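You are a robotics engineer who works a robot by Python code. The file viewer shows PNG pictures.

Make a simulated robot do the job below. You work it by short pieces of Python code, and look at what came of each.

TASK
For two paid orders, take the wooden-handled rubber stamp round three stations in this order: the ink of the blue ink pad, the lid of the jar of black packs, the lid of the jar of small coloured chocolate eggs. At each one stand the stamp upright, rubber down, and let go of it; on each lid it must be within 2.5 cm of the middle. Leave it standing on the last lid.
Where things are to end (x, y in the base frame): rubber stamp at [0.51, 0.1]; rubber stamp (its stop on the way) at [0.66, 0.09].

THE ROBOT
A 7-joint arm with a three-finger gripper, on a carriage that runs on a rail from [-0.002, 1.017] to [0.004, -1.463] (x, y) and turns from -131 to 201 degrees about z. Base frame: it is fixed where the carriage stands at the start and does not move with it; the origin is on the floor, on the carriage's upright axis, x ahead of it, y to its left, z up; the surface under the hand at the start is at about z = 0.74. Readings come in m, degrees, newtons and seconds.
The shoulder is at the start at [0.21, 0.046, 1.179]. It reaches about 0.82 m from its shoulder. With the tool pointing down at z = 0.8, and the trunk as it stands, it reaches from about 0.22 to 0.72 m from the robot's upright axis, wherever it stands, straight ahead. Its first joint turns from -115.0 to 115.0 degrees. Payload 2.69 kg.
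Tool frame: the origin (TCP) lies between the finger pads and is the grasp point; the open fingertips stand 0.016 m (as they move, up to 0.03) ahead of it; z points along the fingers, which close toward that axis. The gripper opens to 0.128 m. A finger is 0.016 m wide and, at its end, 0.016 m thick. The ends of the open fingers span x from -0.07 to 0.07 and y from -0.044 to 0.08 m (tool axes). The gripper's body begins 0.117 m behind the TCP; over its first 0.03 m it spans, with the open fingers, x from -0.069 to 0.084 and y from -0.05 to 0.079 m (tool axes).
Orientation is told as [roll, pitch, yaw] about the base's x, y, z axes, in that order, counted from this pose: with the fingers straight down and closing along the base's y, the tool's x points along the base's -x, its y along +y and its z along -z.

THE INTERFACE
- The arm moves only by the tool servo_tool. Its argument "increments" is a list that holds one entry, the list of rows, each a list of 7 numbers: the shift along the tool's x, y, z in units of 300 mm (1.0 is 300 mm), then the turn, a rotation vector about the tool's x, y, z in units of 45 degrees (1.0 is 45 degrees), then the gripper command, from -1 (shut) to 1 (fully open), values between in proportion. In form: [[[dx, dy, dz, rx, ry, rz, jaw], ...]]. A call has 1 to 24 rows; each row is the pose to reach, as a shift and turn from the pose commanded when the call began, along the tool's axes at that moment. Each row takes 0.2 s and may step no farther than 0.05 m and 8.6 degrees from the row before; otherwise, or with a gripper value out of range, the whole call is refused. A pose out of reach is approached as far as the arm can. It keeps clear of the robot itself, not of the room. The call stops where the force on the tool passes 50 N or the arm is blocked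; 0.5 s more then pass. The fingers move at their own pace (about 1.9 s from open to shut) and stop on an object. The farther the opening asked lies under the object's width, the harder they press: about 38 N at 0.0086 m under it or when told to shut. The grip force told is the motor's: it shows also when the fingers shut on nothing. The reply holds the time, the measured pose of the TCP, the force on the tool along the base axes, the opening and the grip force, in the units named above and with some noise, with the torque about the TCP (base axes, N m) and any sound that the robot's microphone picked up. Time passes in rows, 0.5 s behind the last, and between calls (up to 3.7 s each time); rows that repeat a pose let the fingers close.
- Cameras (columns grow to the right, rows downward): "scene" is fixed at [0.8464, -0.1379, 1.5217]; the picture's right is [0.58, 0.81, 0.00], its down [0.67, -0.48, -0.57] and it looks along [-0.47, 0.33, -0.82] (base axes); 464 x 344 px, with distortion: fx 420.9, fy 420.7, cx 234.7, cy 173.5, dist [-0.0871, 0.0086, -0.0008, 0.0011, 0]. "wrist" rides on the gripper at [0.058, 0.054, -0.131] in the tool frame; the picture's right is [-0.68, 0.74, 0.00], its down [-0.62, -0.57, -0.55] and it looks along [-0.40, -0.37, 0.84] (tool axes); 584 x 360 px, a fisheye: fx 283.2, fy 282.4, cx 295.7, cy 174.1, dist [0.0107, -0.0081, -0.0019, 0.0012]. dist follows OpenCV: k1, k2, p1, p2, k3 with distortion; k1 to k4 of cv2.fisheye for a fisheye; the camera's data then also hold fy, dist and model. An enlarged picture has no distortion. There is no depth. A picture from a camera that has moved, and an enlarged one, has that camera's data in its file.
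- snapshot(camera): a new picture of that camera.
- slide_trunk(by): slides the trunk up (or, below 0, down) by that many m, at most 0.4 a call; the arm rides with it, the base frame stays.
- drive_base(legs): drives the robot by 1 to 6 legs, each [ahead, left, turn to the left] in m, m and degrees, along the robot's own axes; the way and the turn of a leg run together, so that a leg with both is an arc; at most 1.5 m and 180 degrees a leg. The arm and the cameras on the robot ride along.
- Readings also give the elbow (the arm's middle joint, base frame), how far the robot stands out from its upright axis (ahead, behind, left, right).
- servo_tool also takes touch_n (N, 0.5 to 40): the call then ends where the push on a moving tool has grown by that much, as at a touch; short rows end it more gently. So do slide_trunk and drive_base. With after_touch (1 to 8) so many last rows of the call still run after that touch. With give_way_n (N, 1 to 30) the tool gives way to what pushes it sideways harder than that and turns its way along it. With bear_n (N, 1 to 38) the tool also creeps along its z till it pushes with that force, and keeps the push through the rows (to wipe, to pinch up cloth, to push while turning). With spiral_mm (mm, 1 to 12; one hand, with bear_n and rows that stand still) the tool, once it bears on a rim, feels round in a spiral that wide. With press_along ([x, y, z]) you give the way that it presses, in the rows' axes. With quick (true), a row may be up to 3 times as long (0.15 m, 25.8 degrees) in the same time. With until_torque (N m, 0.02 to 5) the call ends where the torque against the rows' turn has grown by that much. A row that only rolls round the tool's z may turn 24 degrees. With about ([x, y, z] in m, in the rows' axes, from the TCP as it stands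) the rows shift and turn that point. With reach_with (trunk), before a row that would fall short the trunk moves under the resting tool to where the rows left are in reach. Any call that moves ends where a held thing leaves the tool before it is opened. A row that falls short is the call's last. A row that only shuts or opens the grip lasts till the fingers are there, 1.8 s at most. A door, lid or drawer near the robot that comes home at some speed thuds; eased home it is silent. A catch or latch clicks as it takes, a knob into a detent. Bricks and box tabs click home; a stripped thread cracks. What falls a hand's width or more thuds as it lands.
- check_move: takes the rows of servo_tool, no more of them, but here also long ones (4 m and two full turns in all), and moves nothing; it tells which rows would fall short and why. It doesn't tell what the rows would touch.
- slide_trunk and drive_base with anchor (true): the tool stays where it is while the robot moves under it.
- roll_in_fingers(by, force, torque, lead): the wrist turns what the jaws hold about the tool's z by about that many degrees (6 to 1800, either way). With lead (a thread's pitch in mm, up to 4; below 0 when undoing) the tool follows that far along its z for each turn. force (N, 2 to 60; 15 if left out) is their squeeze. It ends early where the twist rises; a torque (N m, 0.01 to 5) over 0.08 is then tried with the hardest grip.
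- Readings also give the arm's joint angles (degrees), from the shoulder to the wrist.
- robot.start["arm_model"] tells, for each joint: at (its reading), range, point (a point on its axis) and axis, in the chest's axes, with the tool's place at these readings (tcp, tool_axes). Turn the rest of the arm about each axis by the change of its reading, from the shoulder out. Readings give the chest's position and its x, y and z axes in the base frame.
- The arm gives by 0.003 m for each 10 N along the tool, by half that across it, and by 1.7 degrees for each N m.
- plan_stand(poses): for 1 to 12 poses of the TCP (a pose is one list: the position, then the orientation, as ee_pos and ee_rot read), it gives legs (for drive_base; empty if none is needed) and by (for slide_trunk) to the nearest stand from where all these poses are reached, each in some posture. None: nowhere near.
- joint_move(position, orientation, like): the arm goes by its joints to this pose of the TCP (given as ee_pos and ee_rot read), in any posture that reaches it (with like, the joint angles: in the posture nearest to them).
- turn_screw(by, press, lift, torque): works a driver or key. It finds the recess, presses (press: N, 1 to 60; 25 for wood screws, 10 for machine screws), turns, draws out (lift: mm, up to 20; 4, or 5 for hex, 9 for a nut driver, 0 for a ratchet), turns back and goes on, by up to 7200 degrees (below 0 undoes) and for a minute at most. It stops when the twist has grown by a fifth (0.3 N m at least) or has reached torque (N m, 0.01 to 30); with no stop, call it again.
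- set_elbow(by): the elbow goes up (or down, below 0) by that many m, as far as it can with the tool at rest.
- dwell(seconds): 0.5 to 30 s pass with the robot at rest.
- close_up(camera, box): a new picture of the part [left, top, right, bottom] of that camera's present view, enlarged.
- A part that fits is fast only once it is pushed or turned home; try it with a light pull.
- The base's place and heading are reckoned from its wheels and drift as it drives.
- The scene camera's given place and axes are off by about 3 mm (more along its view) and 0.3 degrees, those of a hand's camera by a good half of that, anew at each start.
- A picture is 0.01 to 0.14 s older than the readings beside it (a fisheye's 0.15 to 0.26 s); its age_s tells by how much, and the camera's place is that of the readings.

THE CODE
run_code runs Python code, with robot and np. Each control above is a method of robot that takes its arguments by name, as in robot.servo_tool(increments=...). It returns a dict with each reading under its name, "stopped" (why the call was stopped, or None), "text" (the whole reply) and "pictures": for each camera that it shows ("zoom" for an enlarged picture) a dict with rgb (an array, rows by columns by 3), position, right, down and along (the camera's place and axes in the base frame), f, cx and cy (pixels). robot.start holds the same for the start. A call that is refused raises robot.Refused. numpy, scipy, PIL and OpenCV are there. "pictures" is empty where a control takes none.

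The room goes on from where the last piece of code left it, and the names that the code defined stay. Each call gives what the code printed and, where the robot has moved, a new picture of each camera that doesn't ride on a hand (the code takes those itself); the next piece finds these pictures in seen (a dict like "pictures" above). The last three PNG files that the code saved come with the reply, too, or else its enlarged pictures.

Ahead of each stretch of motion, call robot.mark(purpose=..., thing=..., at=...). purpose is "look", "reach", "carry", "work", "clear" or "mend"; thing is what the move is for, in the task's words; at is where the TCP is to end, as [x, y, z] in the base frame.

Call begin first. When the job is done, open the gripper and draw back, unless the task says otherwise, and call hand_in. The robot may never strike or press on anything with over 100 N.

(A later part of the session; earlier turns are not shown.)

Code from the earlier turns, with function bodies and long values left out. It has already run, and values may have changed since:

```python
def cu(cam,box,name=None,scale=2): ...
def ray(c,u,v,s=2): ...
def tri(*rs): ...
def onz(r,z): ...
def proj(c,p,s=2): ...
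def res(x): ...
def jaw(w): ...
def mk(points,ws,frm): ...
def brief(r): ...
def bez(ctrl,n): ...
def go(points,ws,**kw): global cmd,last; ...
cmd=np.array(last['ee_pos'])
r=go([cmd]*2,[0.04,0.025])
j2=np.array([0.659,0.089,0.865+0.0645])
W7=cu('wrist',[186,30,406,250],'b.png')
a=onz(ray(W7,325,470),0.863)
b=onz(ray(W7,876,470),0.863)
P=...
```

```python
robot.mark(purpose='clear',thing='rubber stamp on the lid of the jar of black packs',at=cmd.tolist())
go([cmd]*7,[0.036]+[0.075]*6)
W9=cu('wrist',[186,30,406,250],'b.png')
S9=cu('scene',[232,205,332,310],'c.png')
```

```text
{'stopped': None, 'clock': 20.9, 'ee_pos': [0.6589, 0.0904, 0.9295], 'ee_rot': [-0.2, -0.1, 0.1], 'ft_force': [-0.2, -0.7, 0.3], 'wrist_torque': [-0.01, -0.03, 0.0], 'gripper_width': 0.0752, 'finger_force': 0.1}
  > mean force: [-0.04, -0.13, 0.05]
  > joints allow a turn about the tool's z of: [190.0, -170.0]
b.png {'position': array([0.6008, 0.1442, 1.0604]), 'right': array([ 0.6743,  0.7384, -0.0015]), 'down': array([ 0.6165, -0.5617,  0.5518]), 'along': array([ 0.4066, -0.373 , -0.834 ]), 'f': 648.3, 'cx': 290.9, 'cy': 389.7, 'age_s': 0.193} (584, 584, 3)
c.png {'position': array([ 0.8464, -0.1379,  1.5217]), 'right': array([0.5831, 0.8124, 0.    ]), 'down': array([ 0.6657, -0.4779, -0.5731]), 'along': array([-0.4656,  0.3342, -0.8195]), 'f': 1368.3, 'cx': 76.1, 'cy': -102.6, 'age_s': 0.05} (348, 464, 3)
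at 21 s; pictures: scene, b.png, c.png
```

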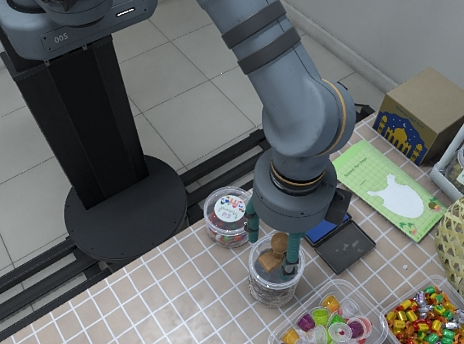

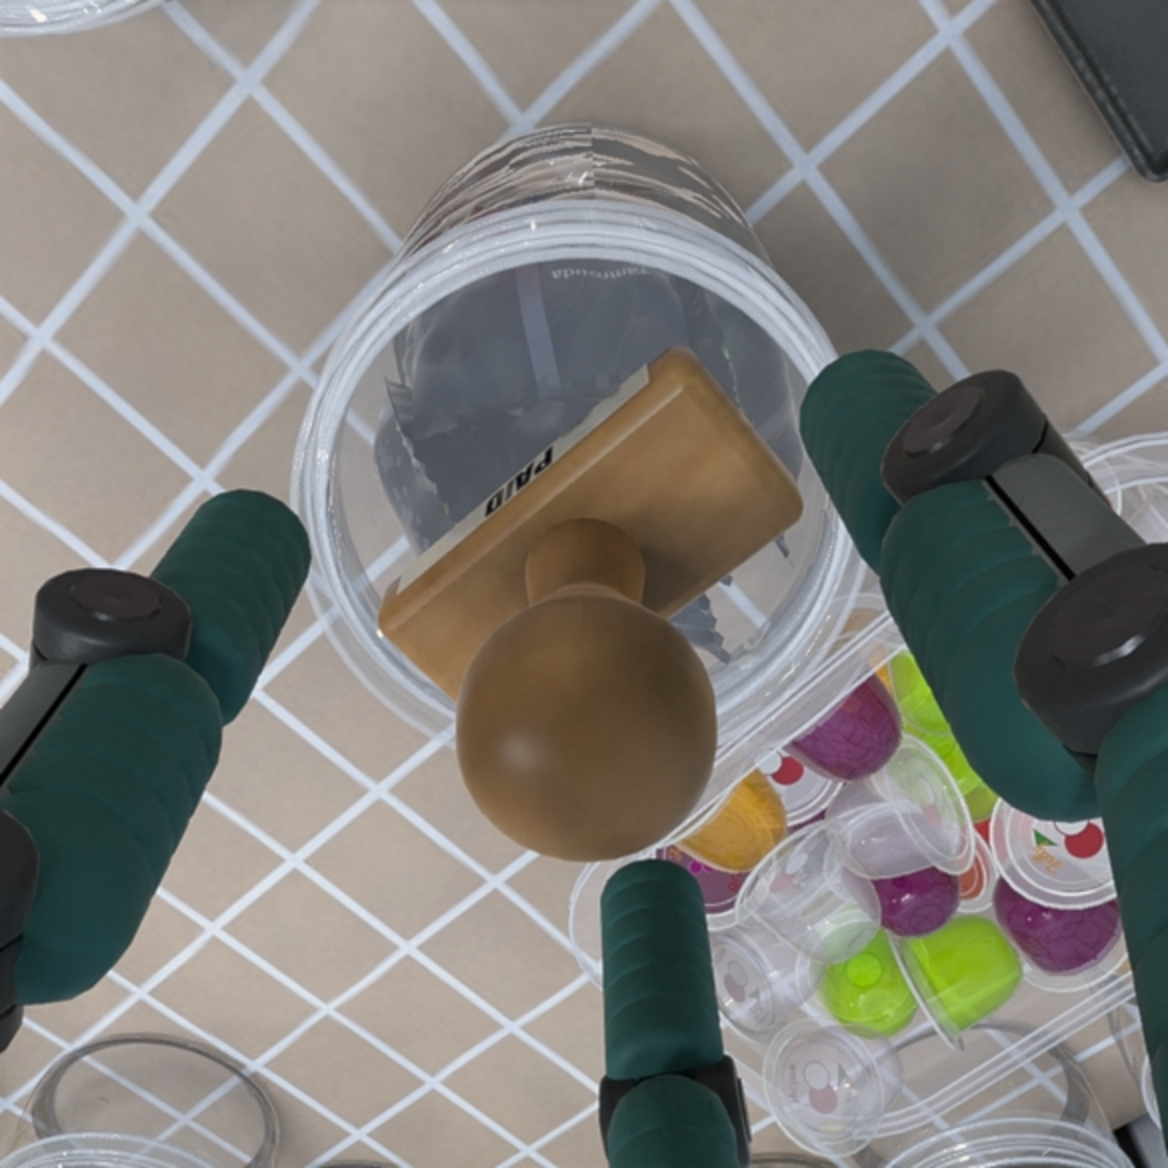

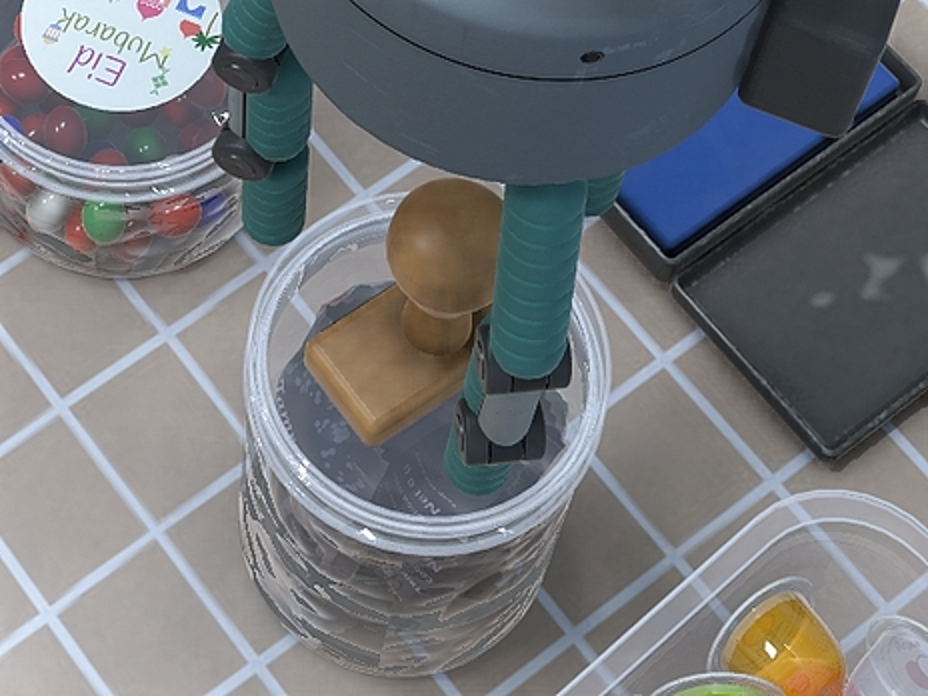

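```python
robot.mark(purpose='reach',thing='rubber stamp',at=cmd.tolist())
r=go([cmd]*2,[0.04,0.025])
assert 0.027<r['gripper_width']<0.033 and r['finger_force']>8
j1=np.array([0.5098,0.098,0.815+0.0645])
P=bez([cmd,cmd+[0,0,0.06],j1+[0,0,0.125],j1+[0,0,0.013]],10)
print(P.round(3), np.linalg.norm(np.diff(P,axis=0),axis=1).max())
robot.mark(purpose='carry',thing='rubber stamp to the lid of the jar of small coloured chocolate eggs',at=j1.tolist())
go(P,0.025)
W10=cu('wrist',[186,30,406,250],'b.png')
S10=cu('scene',[186,160,276,255],'c.png')
```

```text
{'stopped': None, 'clock': 22.8, 'ee_pos': [0.6589, 0.0903, 0.9294], 'ee_rot': [-0.2, -0.1, 0.1], 'ft_force': [-0.2, -0.2, 0.5], 'wrist_torque': [0.01, -0.03, -0.04], 'gripper_width': 0.0298, 'finger_force': 18.5}
  > mean force: [-0.02, -0.14, -0.11]
  > joints allow a turn about the tool's z of: [190.0, -170.0]
[[0.658 0.09  0.935]
 [0.653 0.091 0.949]
 [0.634 0.092 0.965]
 [0.605 0.093 0.975]
 [0.571 0.095 0.974]
 [0.54  0.096 0.96 ]
 [0.52  0.097 0.937]
 [0.512 0.098 0.914]
 [0.51  0.098 0.898]
 [0.51  0.098 0.892]] 0.03412061756264896
{'stopped': None, 'clock': 25.2, 'ee_pos': [0.5092, 0.0973, 0.8913], 'ee_rot': [0.1, 0.1, 0.2], 'ft_force': [0.2, -0.1, -0.4], 'wrist_torque': [0.01, 0.04, 0.01], 'gripper_width': 0.0298, 'finger_force': 18.7}
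  > joints allow a turn about the tool's z of: [180.0, -190.0]
b.png {'position': array([0.4505, 0.1503, 1.0251]), 'right': array([ 6.737e-01,  7.389e-01, -4.000e-04]), 'down': array([ 0.6187, -0.5639,  0.5471]), 'along': array([ 0.404 , -0.3688, -0.837 ]), 'f': 648.3, 'cx': 290.9, 'cy': 389.7, 'age_s': 0.194} (584, 584, 3)
c.png {'position': array([ 0.8464, -0.1379,  1.5217]), 'right': array([0.5831, 0.8124, 0.    ]), 'down': array([ 0.6657, -0.4779, -0.5731]), 'along': array([-0.4656,  0.3342, -0.8195]), 'f': 1534.0, 'cx': 245.6, 'cy': 49.2, 'age_s': 0.05} (348, 464, 3)
at 25 s; pictures: scene, b.png, c.png
```

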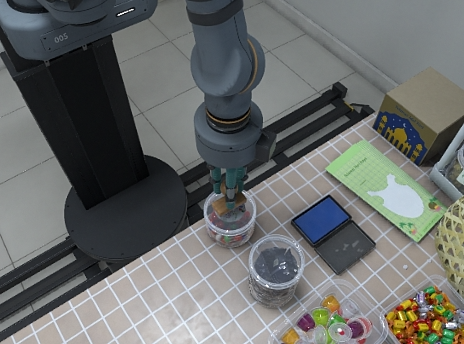

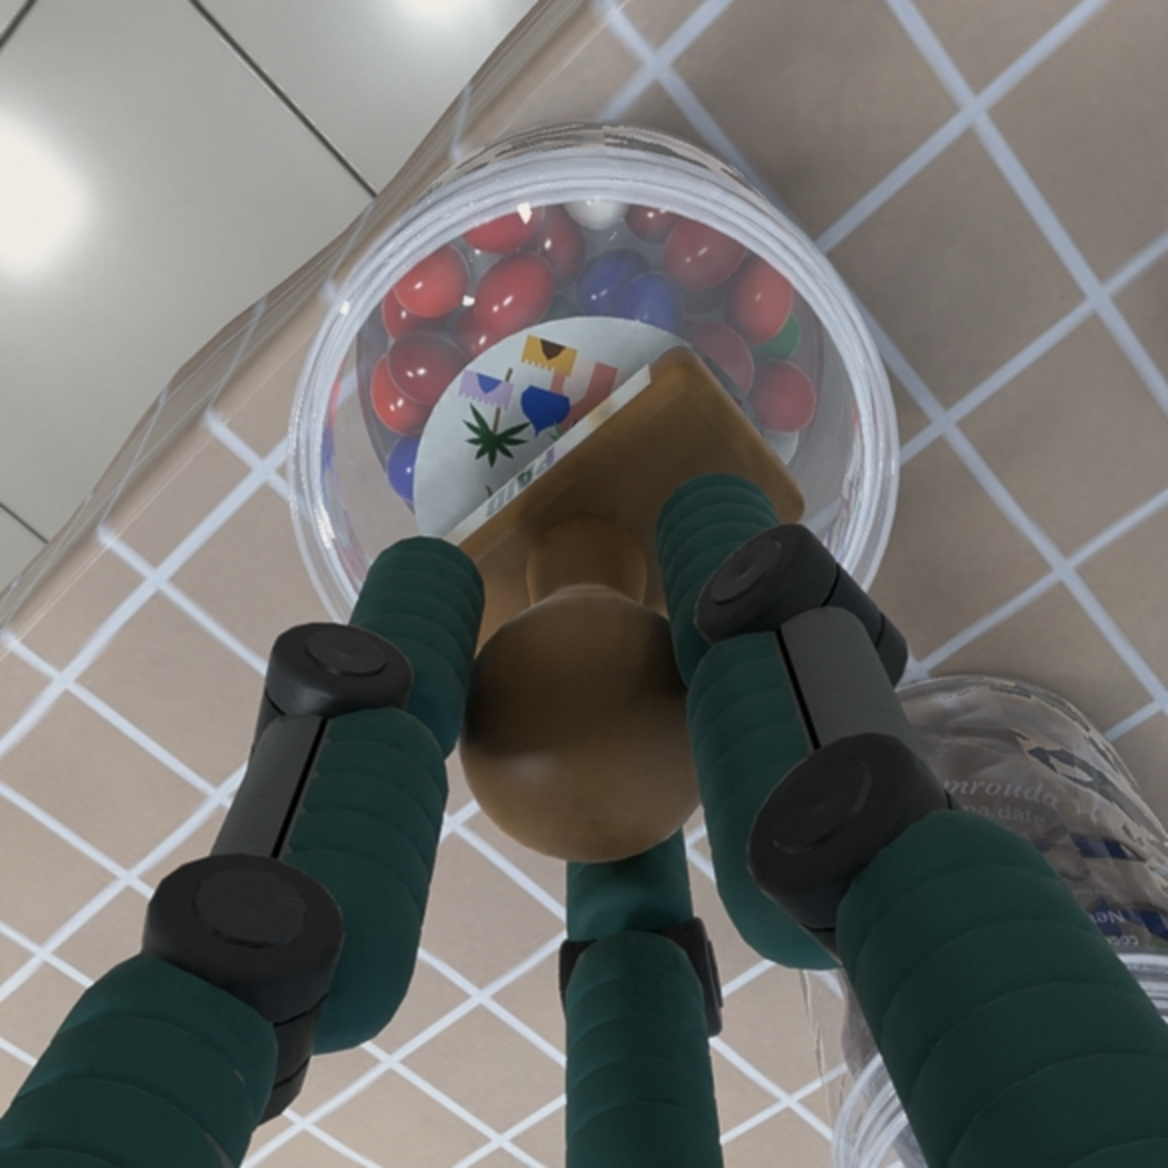

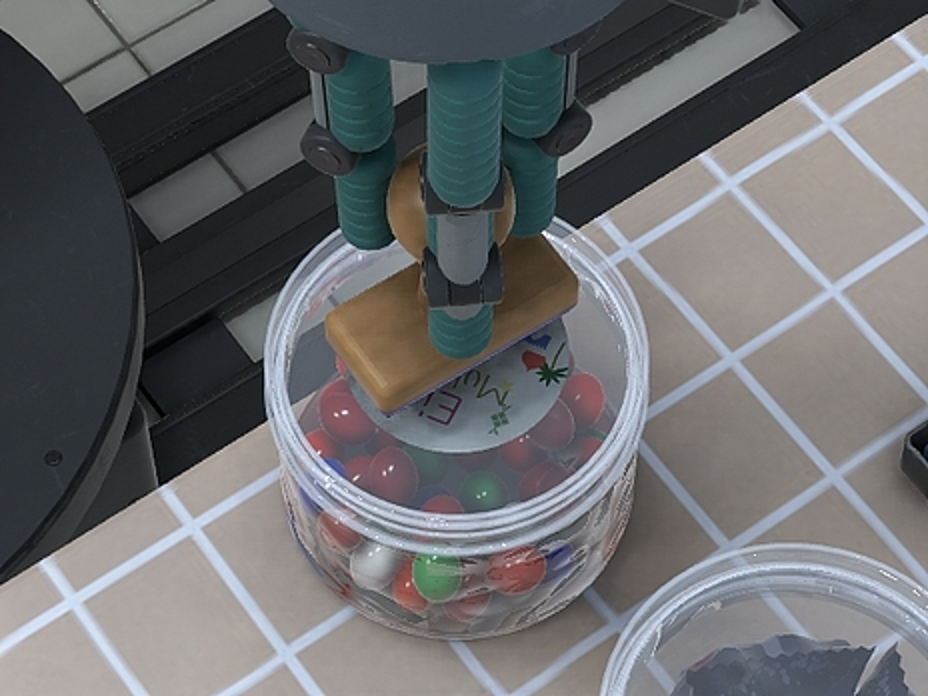

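```python
robot.mark(purpose='carry',thing='rubber stamp to the lid of the jar of small coloured chocolate eggs',at=j1.tolist())
P=[cmd-[0,0,d] for d in (0.004,0.007,0.009,0.011,0.013,0.015,0.017,0.019,0.021)]
go(P,0.025,touch_n=2.5)
S11=cu('scene',[186,160,276,255],'c.png')
```

```text
{'stopped': "stopped in row 7: the force on the tool changed by as much as was asked; the commanded pose now lies on the row's line, as far along as the tool got", 'clock': 27.1, 'ee_pos': [0.5102, 0.0968, 0.8794], 'ee_rot': [0.1, 0.1, 0.1], 'ft_force': [0.2, -1.0, 0.1], 'wrist_torque': [-0.04, -0.02, 0.0], 'gripper_width': 0.0298, 'finger_force': 18.7}
  > joints allow a turn about the tool's z of: [180.0, -190.0]
  > stopped in row 7: the force on the tool changed by as much as was asked; the commanded pose now lies on the row's line, as far along as the tool got
c.png {'position': array([ 0.8464, -0.1379,  1.5217]), 'right': array([0.5831, 0.8124, 0.    ]), 'down': array([ 0.6657, -0.4779, -0.5731]), 'along': array([-0.4656,  0.3342, -0.8195]), 'f': 1534.0, 'cx': 245.6, 'cy': 49.2, 'age_s': 0.041} (348, 464, 3)
at 27 s; pictures: scene, c.png
```

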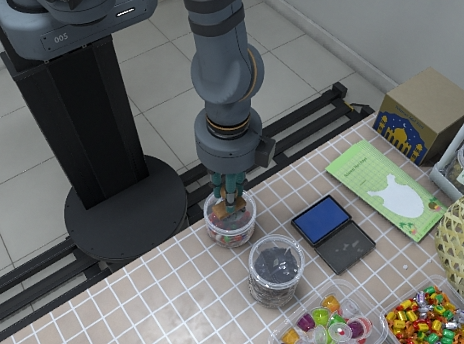

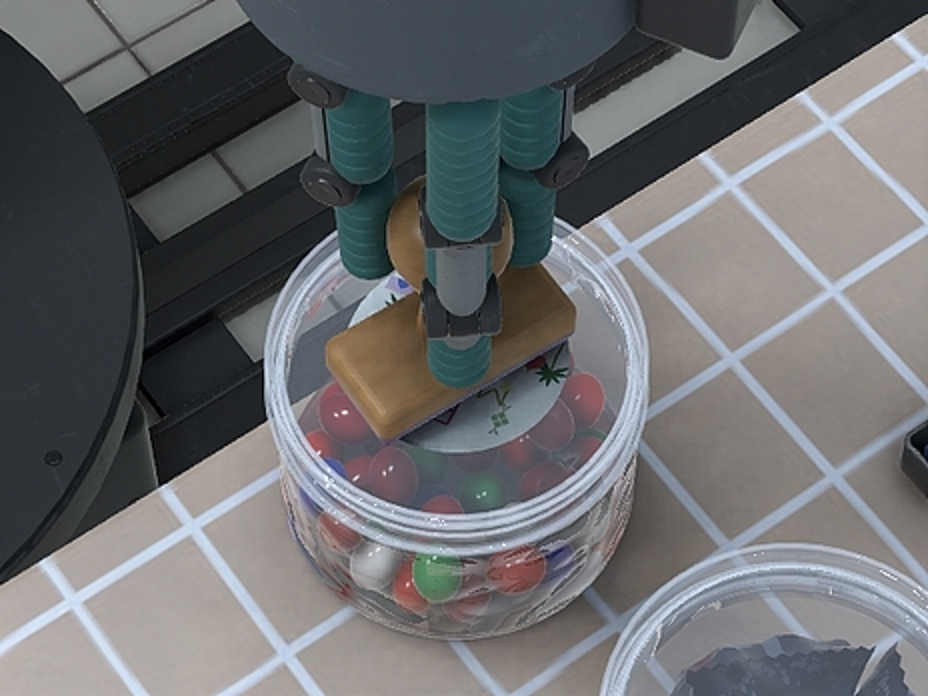

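```python
up=cmd+[0,0,0.16]
robot.mark(purpose='clear',thing='rubber stamp on the lid of the jar of small coloured chocolate eggs',at=up.tolist())
P=[cmd]*2+list(bez([cmd,up],8))
go(P,[0.036,0.06]+[0.128]*8)
W12=cu('wrist',[226,0,366,140],'b.png')
S12=cu('scene',[186,140,386,320],'c.png')
```

```text
{'stopped': None, 'clock': 30.2, 'ee_pos': [0.5094, 0.0982, 1.0388], 'ee_rot': [0.0, -0.1, 0.2], 'ft_force': [0.8, 0.0, 0.2], 'wrist_torque': [-0.02, 0.01, -0.03], 'gripper_width': 0.1282, 'finger_force': 0.1}
  > joints allow a turn about the tool's z of: [190.0, -180.0]
b.png {'position': array([0.4516, 0.1516, 1.1705]), 'right': array([0.6739, 0.7387, 0.0015]), 'down': array([ 0.6174, -0.5643,  0.5482]), 'along': array([ 0.4059, -0.3684, -0.8364]), 'f': 969.9, 'cx': 290.5, 'cy': 701.6, 'age_s': 0.208} (584, 584, 3)
c.png {'position': array([ 0.8464, -0.1379,  1.5217]), 'right': array([0.5831, 0.8124, 0.    ]), 'down': array([ 0.6657, -0.4779, -0.5731]), 'along': array([-0.4656,  0.3342, -0.8195]), 'f': 797.0, 'cx': 132.3, 'cy': 63.9, 'age_s': 0.032} (348, 464, 3)
at 30 s; pictures: scene, b.png, c.png
```

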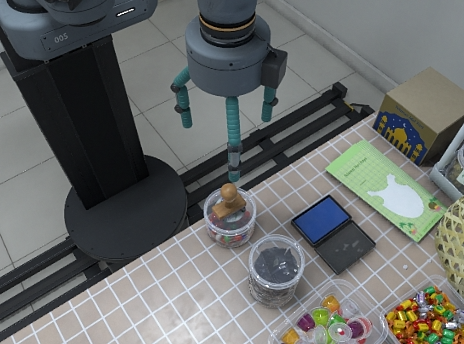

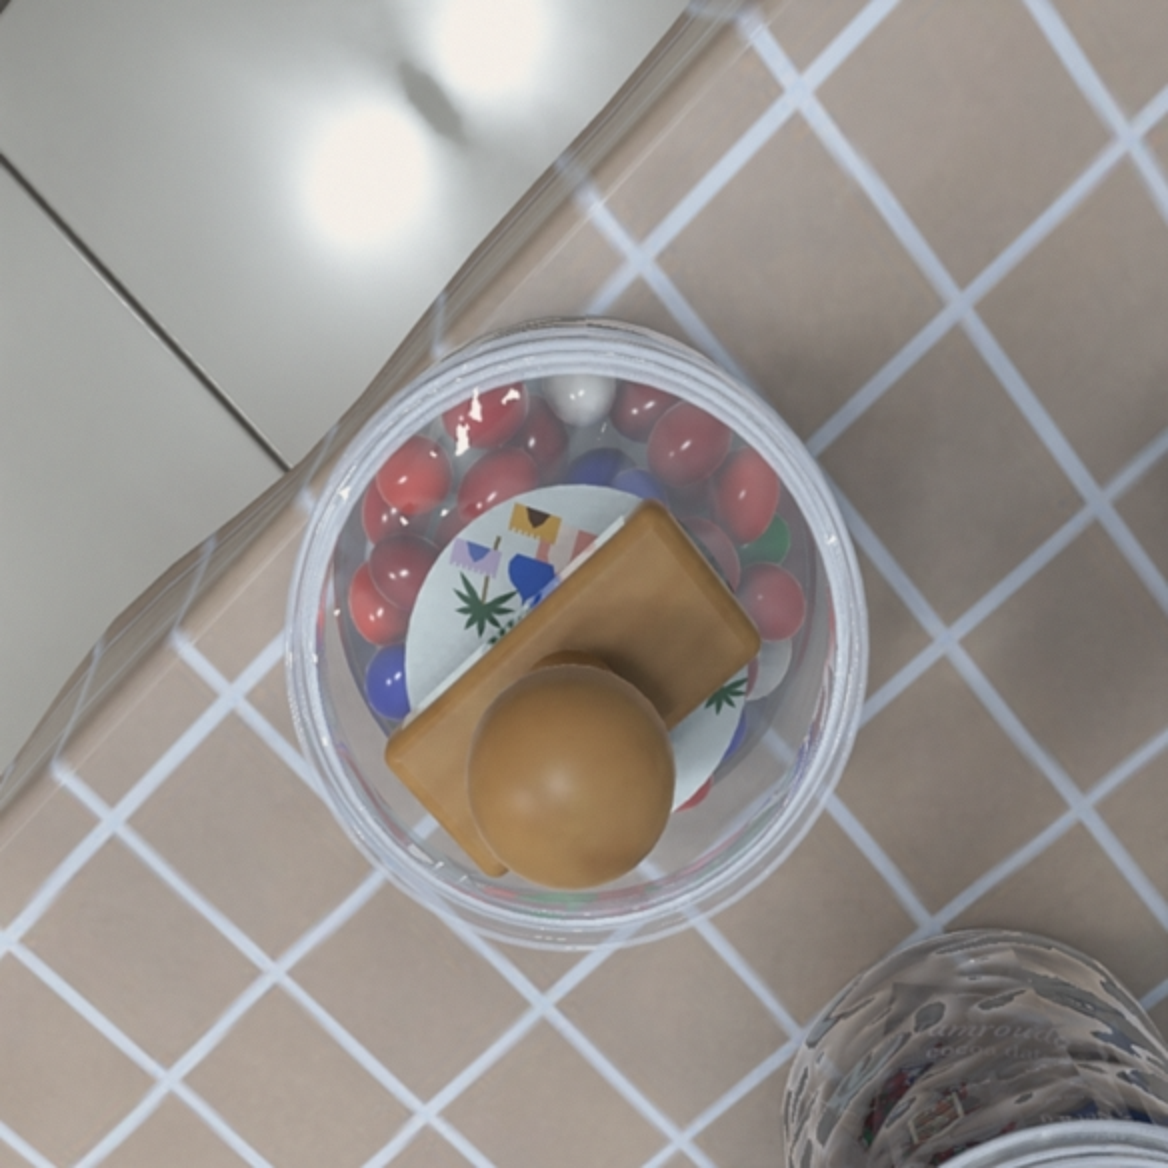

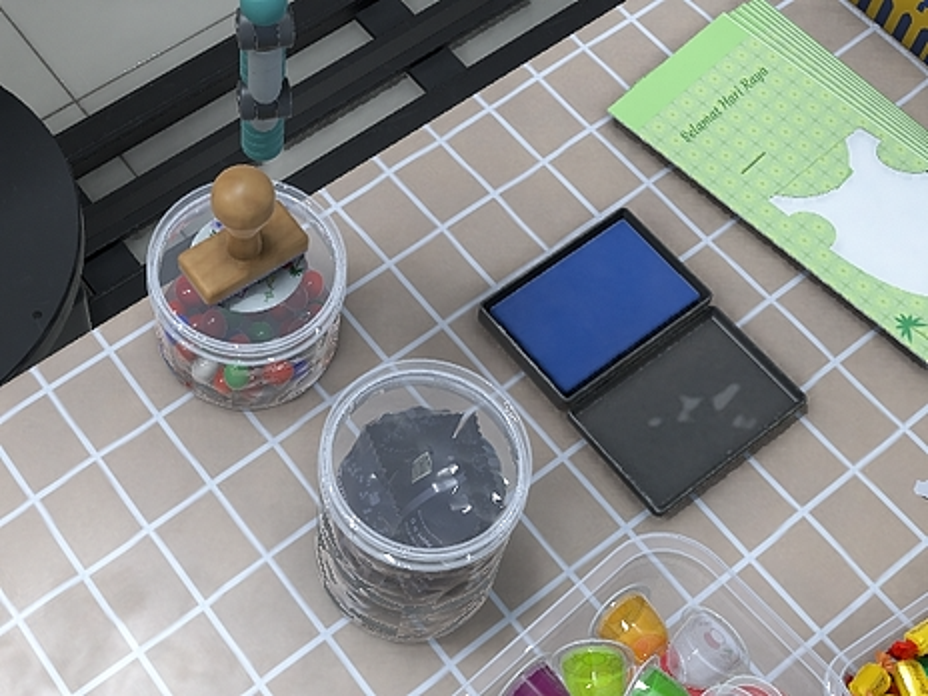

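```python
s=onz(ray(W12,572,776),0.877); l=(onz(ray(W12,285,660),0.813)+onz(ray(W12,869,660),0.813))/2
print('egg lid',s.round(4),l.round(4),np.linalg.norm((s-l)[:2]), tri(ray(W12,572,776),ray(S12,243,196)))
s=onz(ray(W9,587,727),0.927); print('black lid',s.round(4),np.linalg.norm(s[:2]-[0.6598,0.0905]))
```

```text
egg lid [0.5103 0.0968 0.877 ] [0.5089 0.0991 0.813 ] 0.0027343889156416753 (array([0.5085, 0.0949, 0.8784]), [0.0026, 0.0026])
black lid [0.6606 0.0901 0.927 ] 0.0008888059254031444
at 30 s; pictures: none, as the robot has not moved
```

Request:
hand_in()

```text
Handed in.
```

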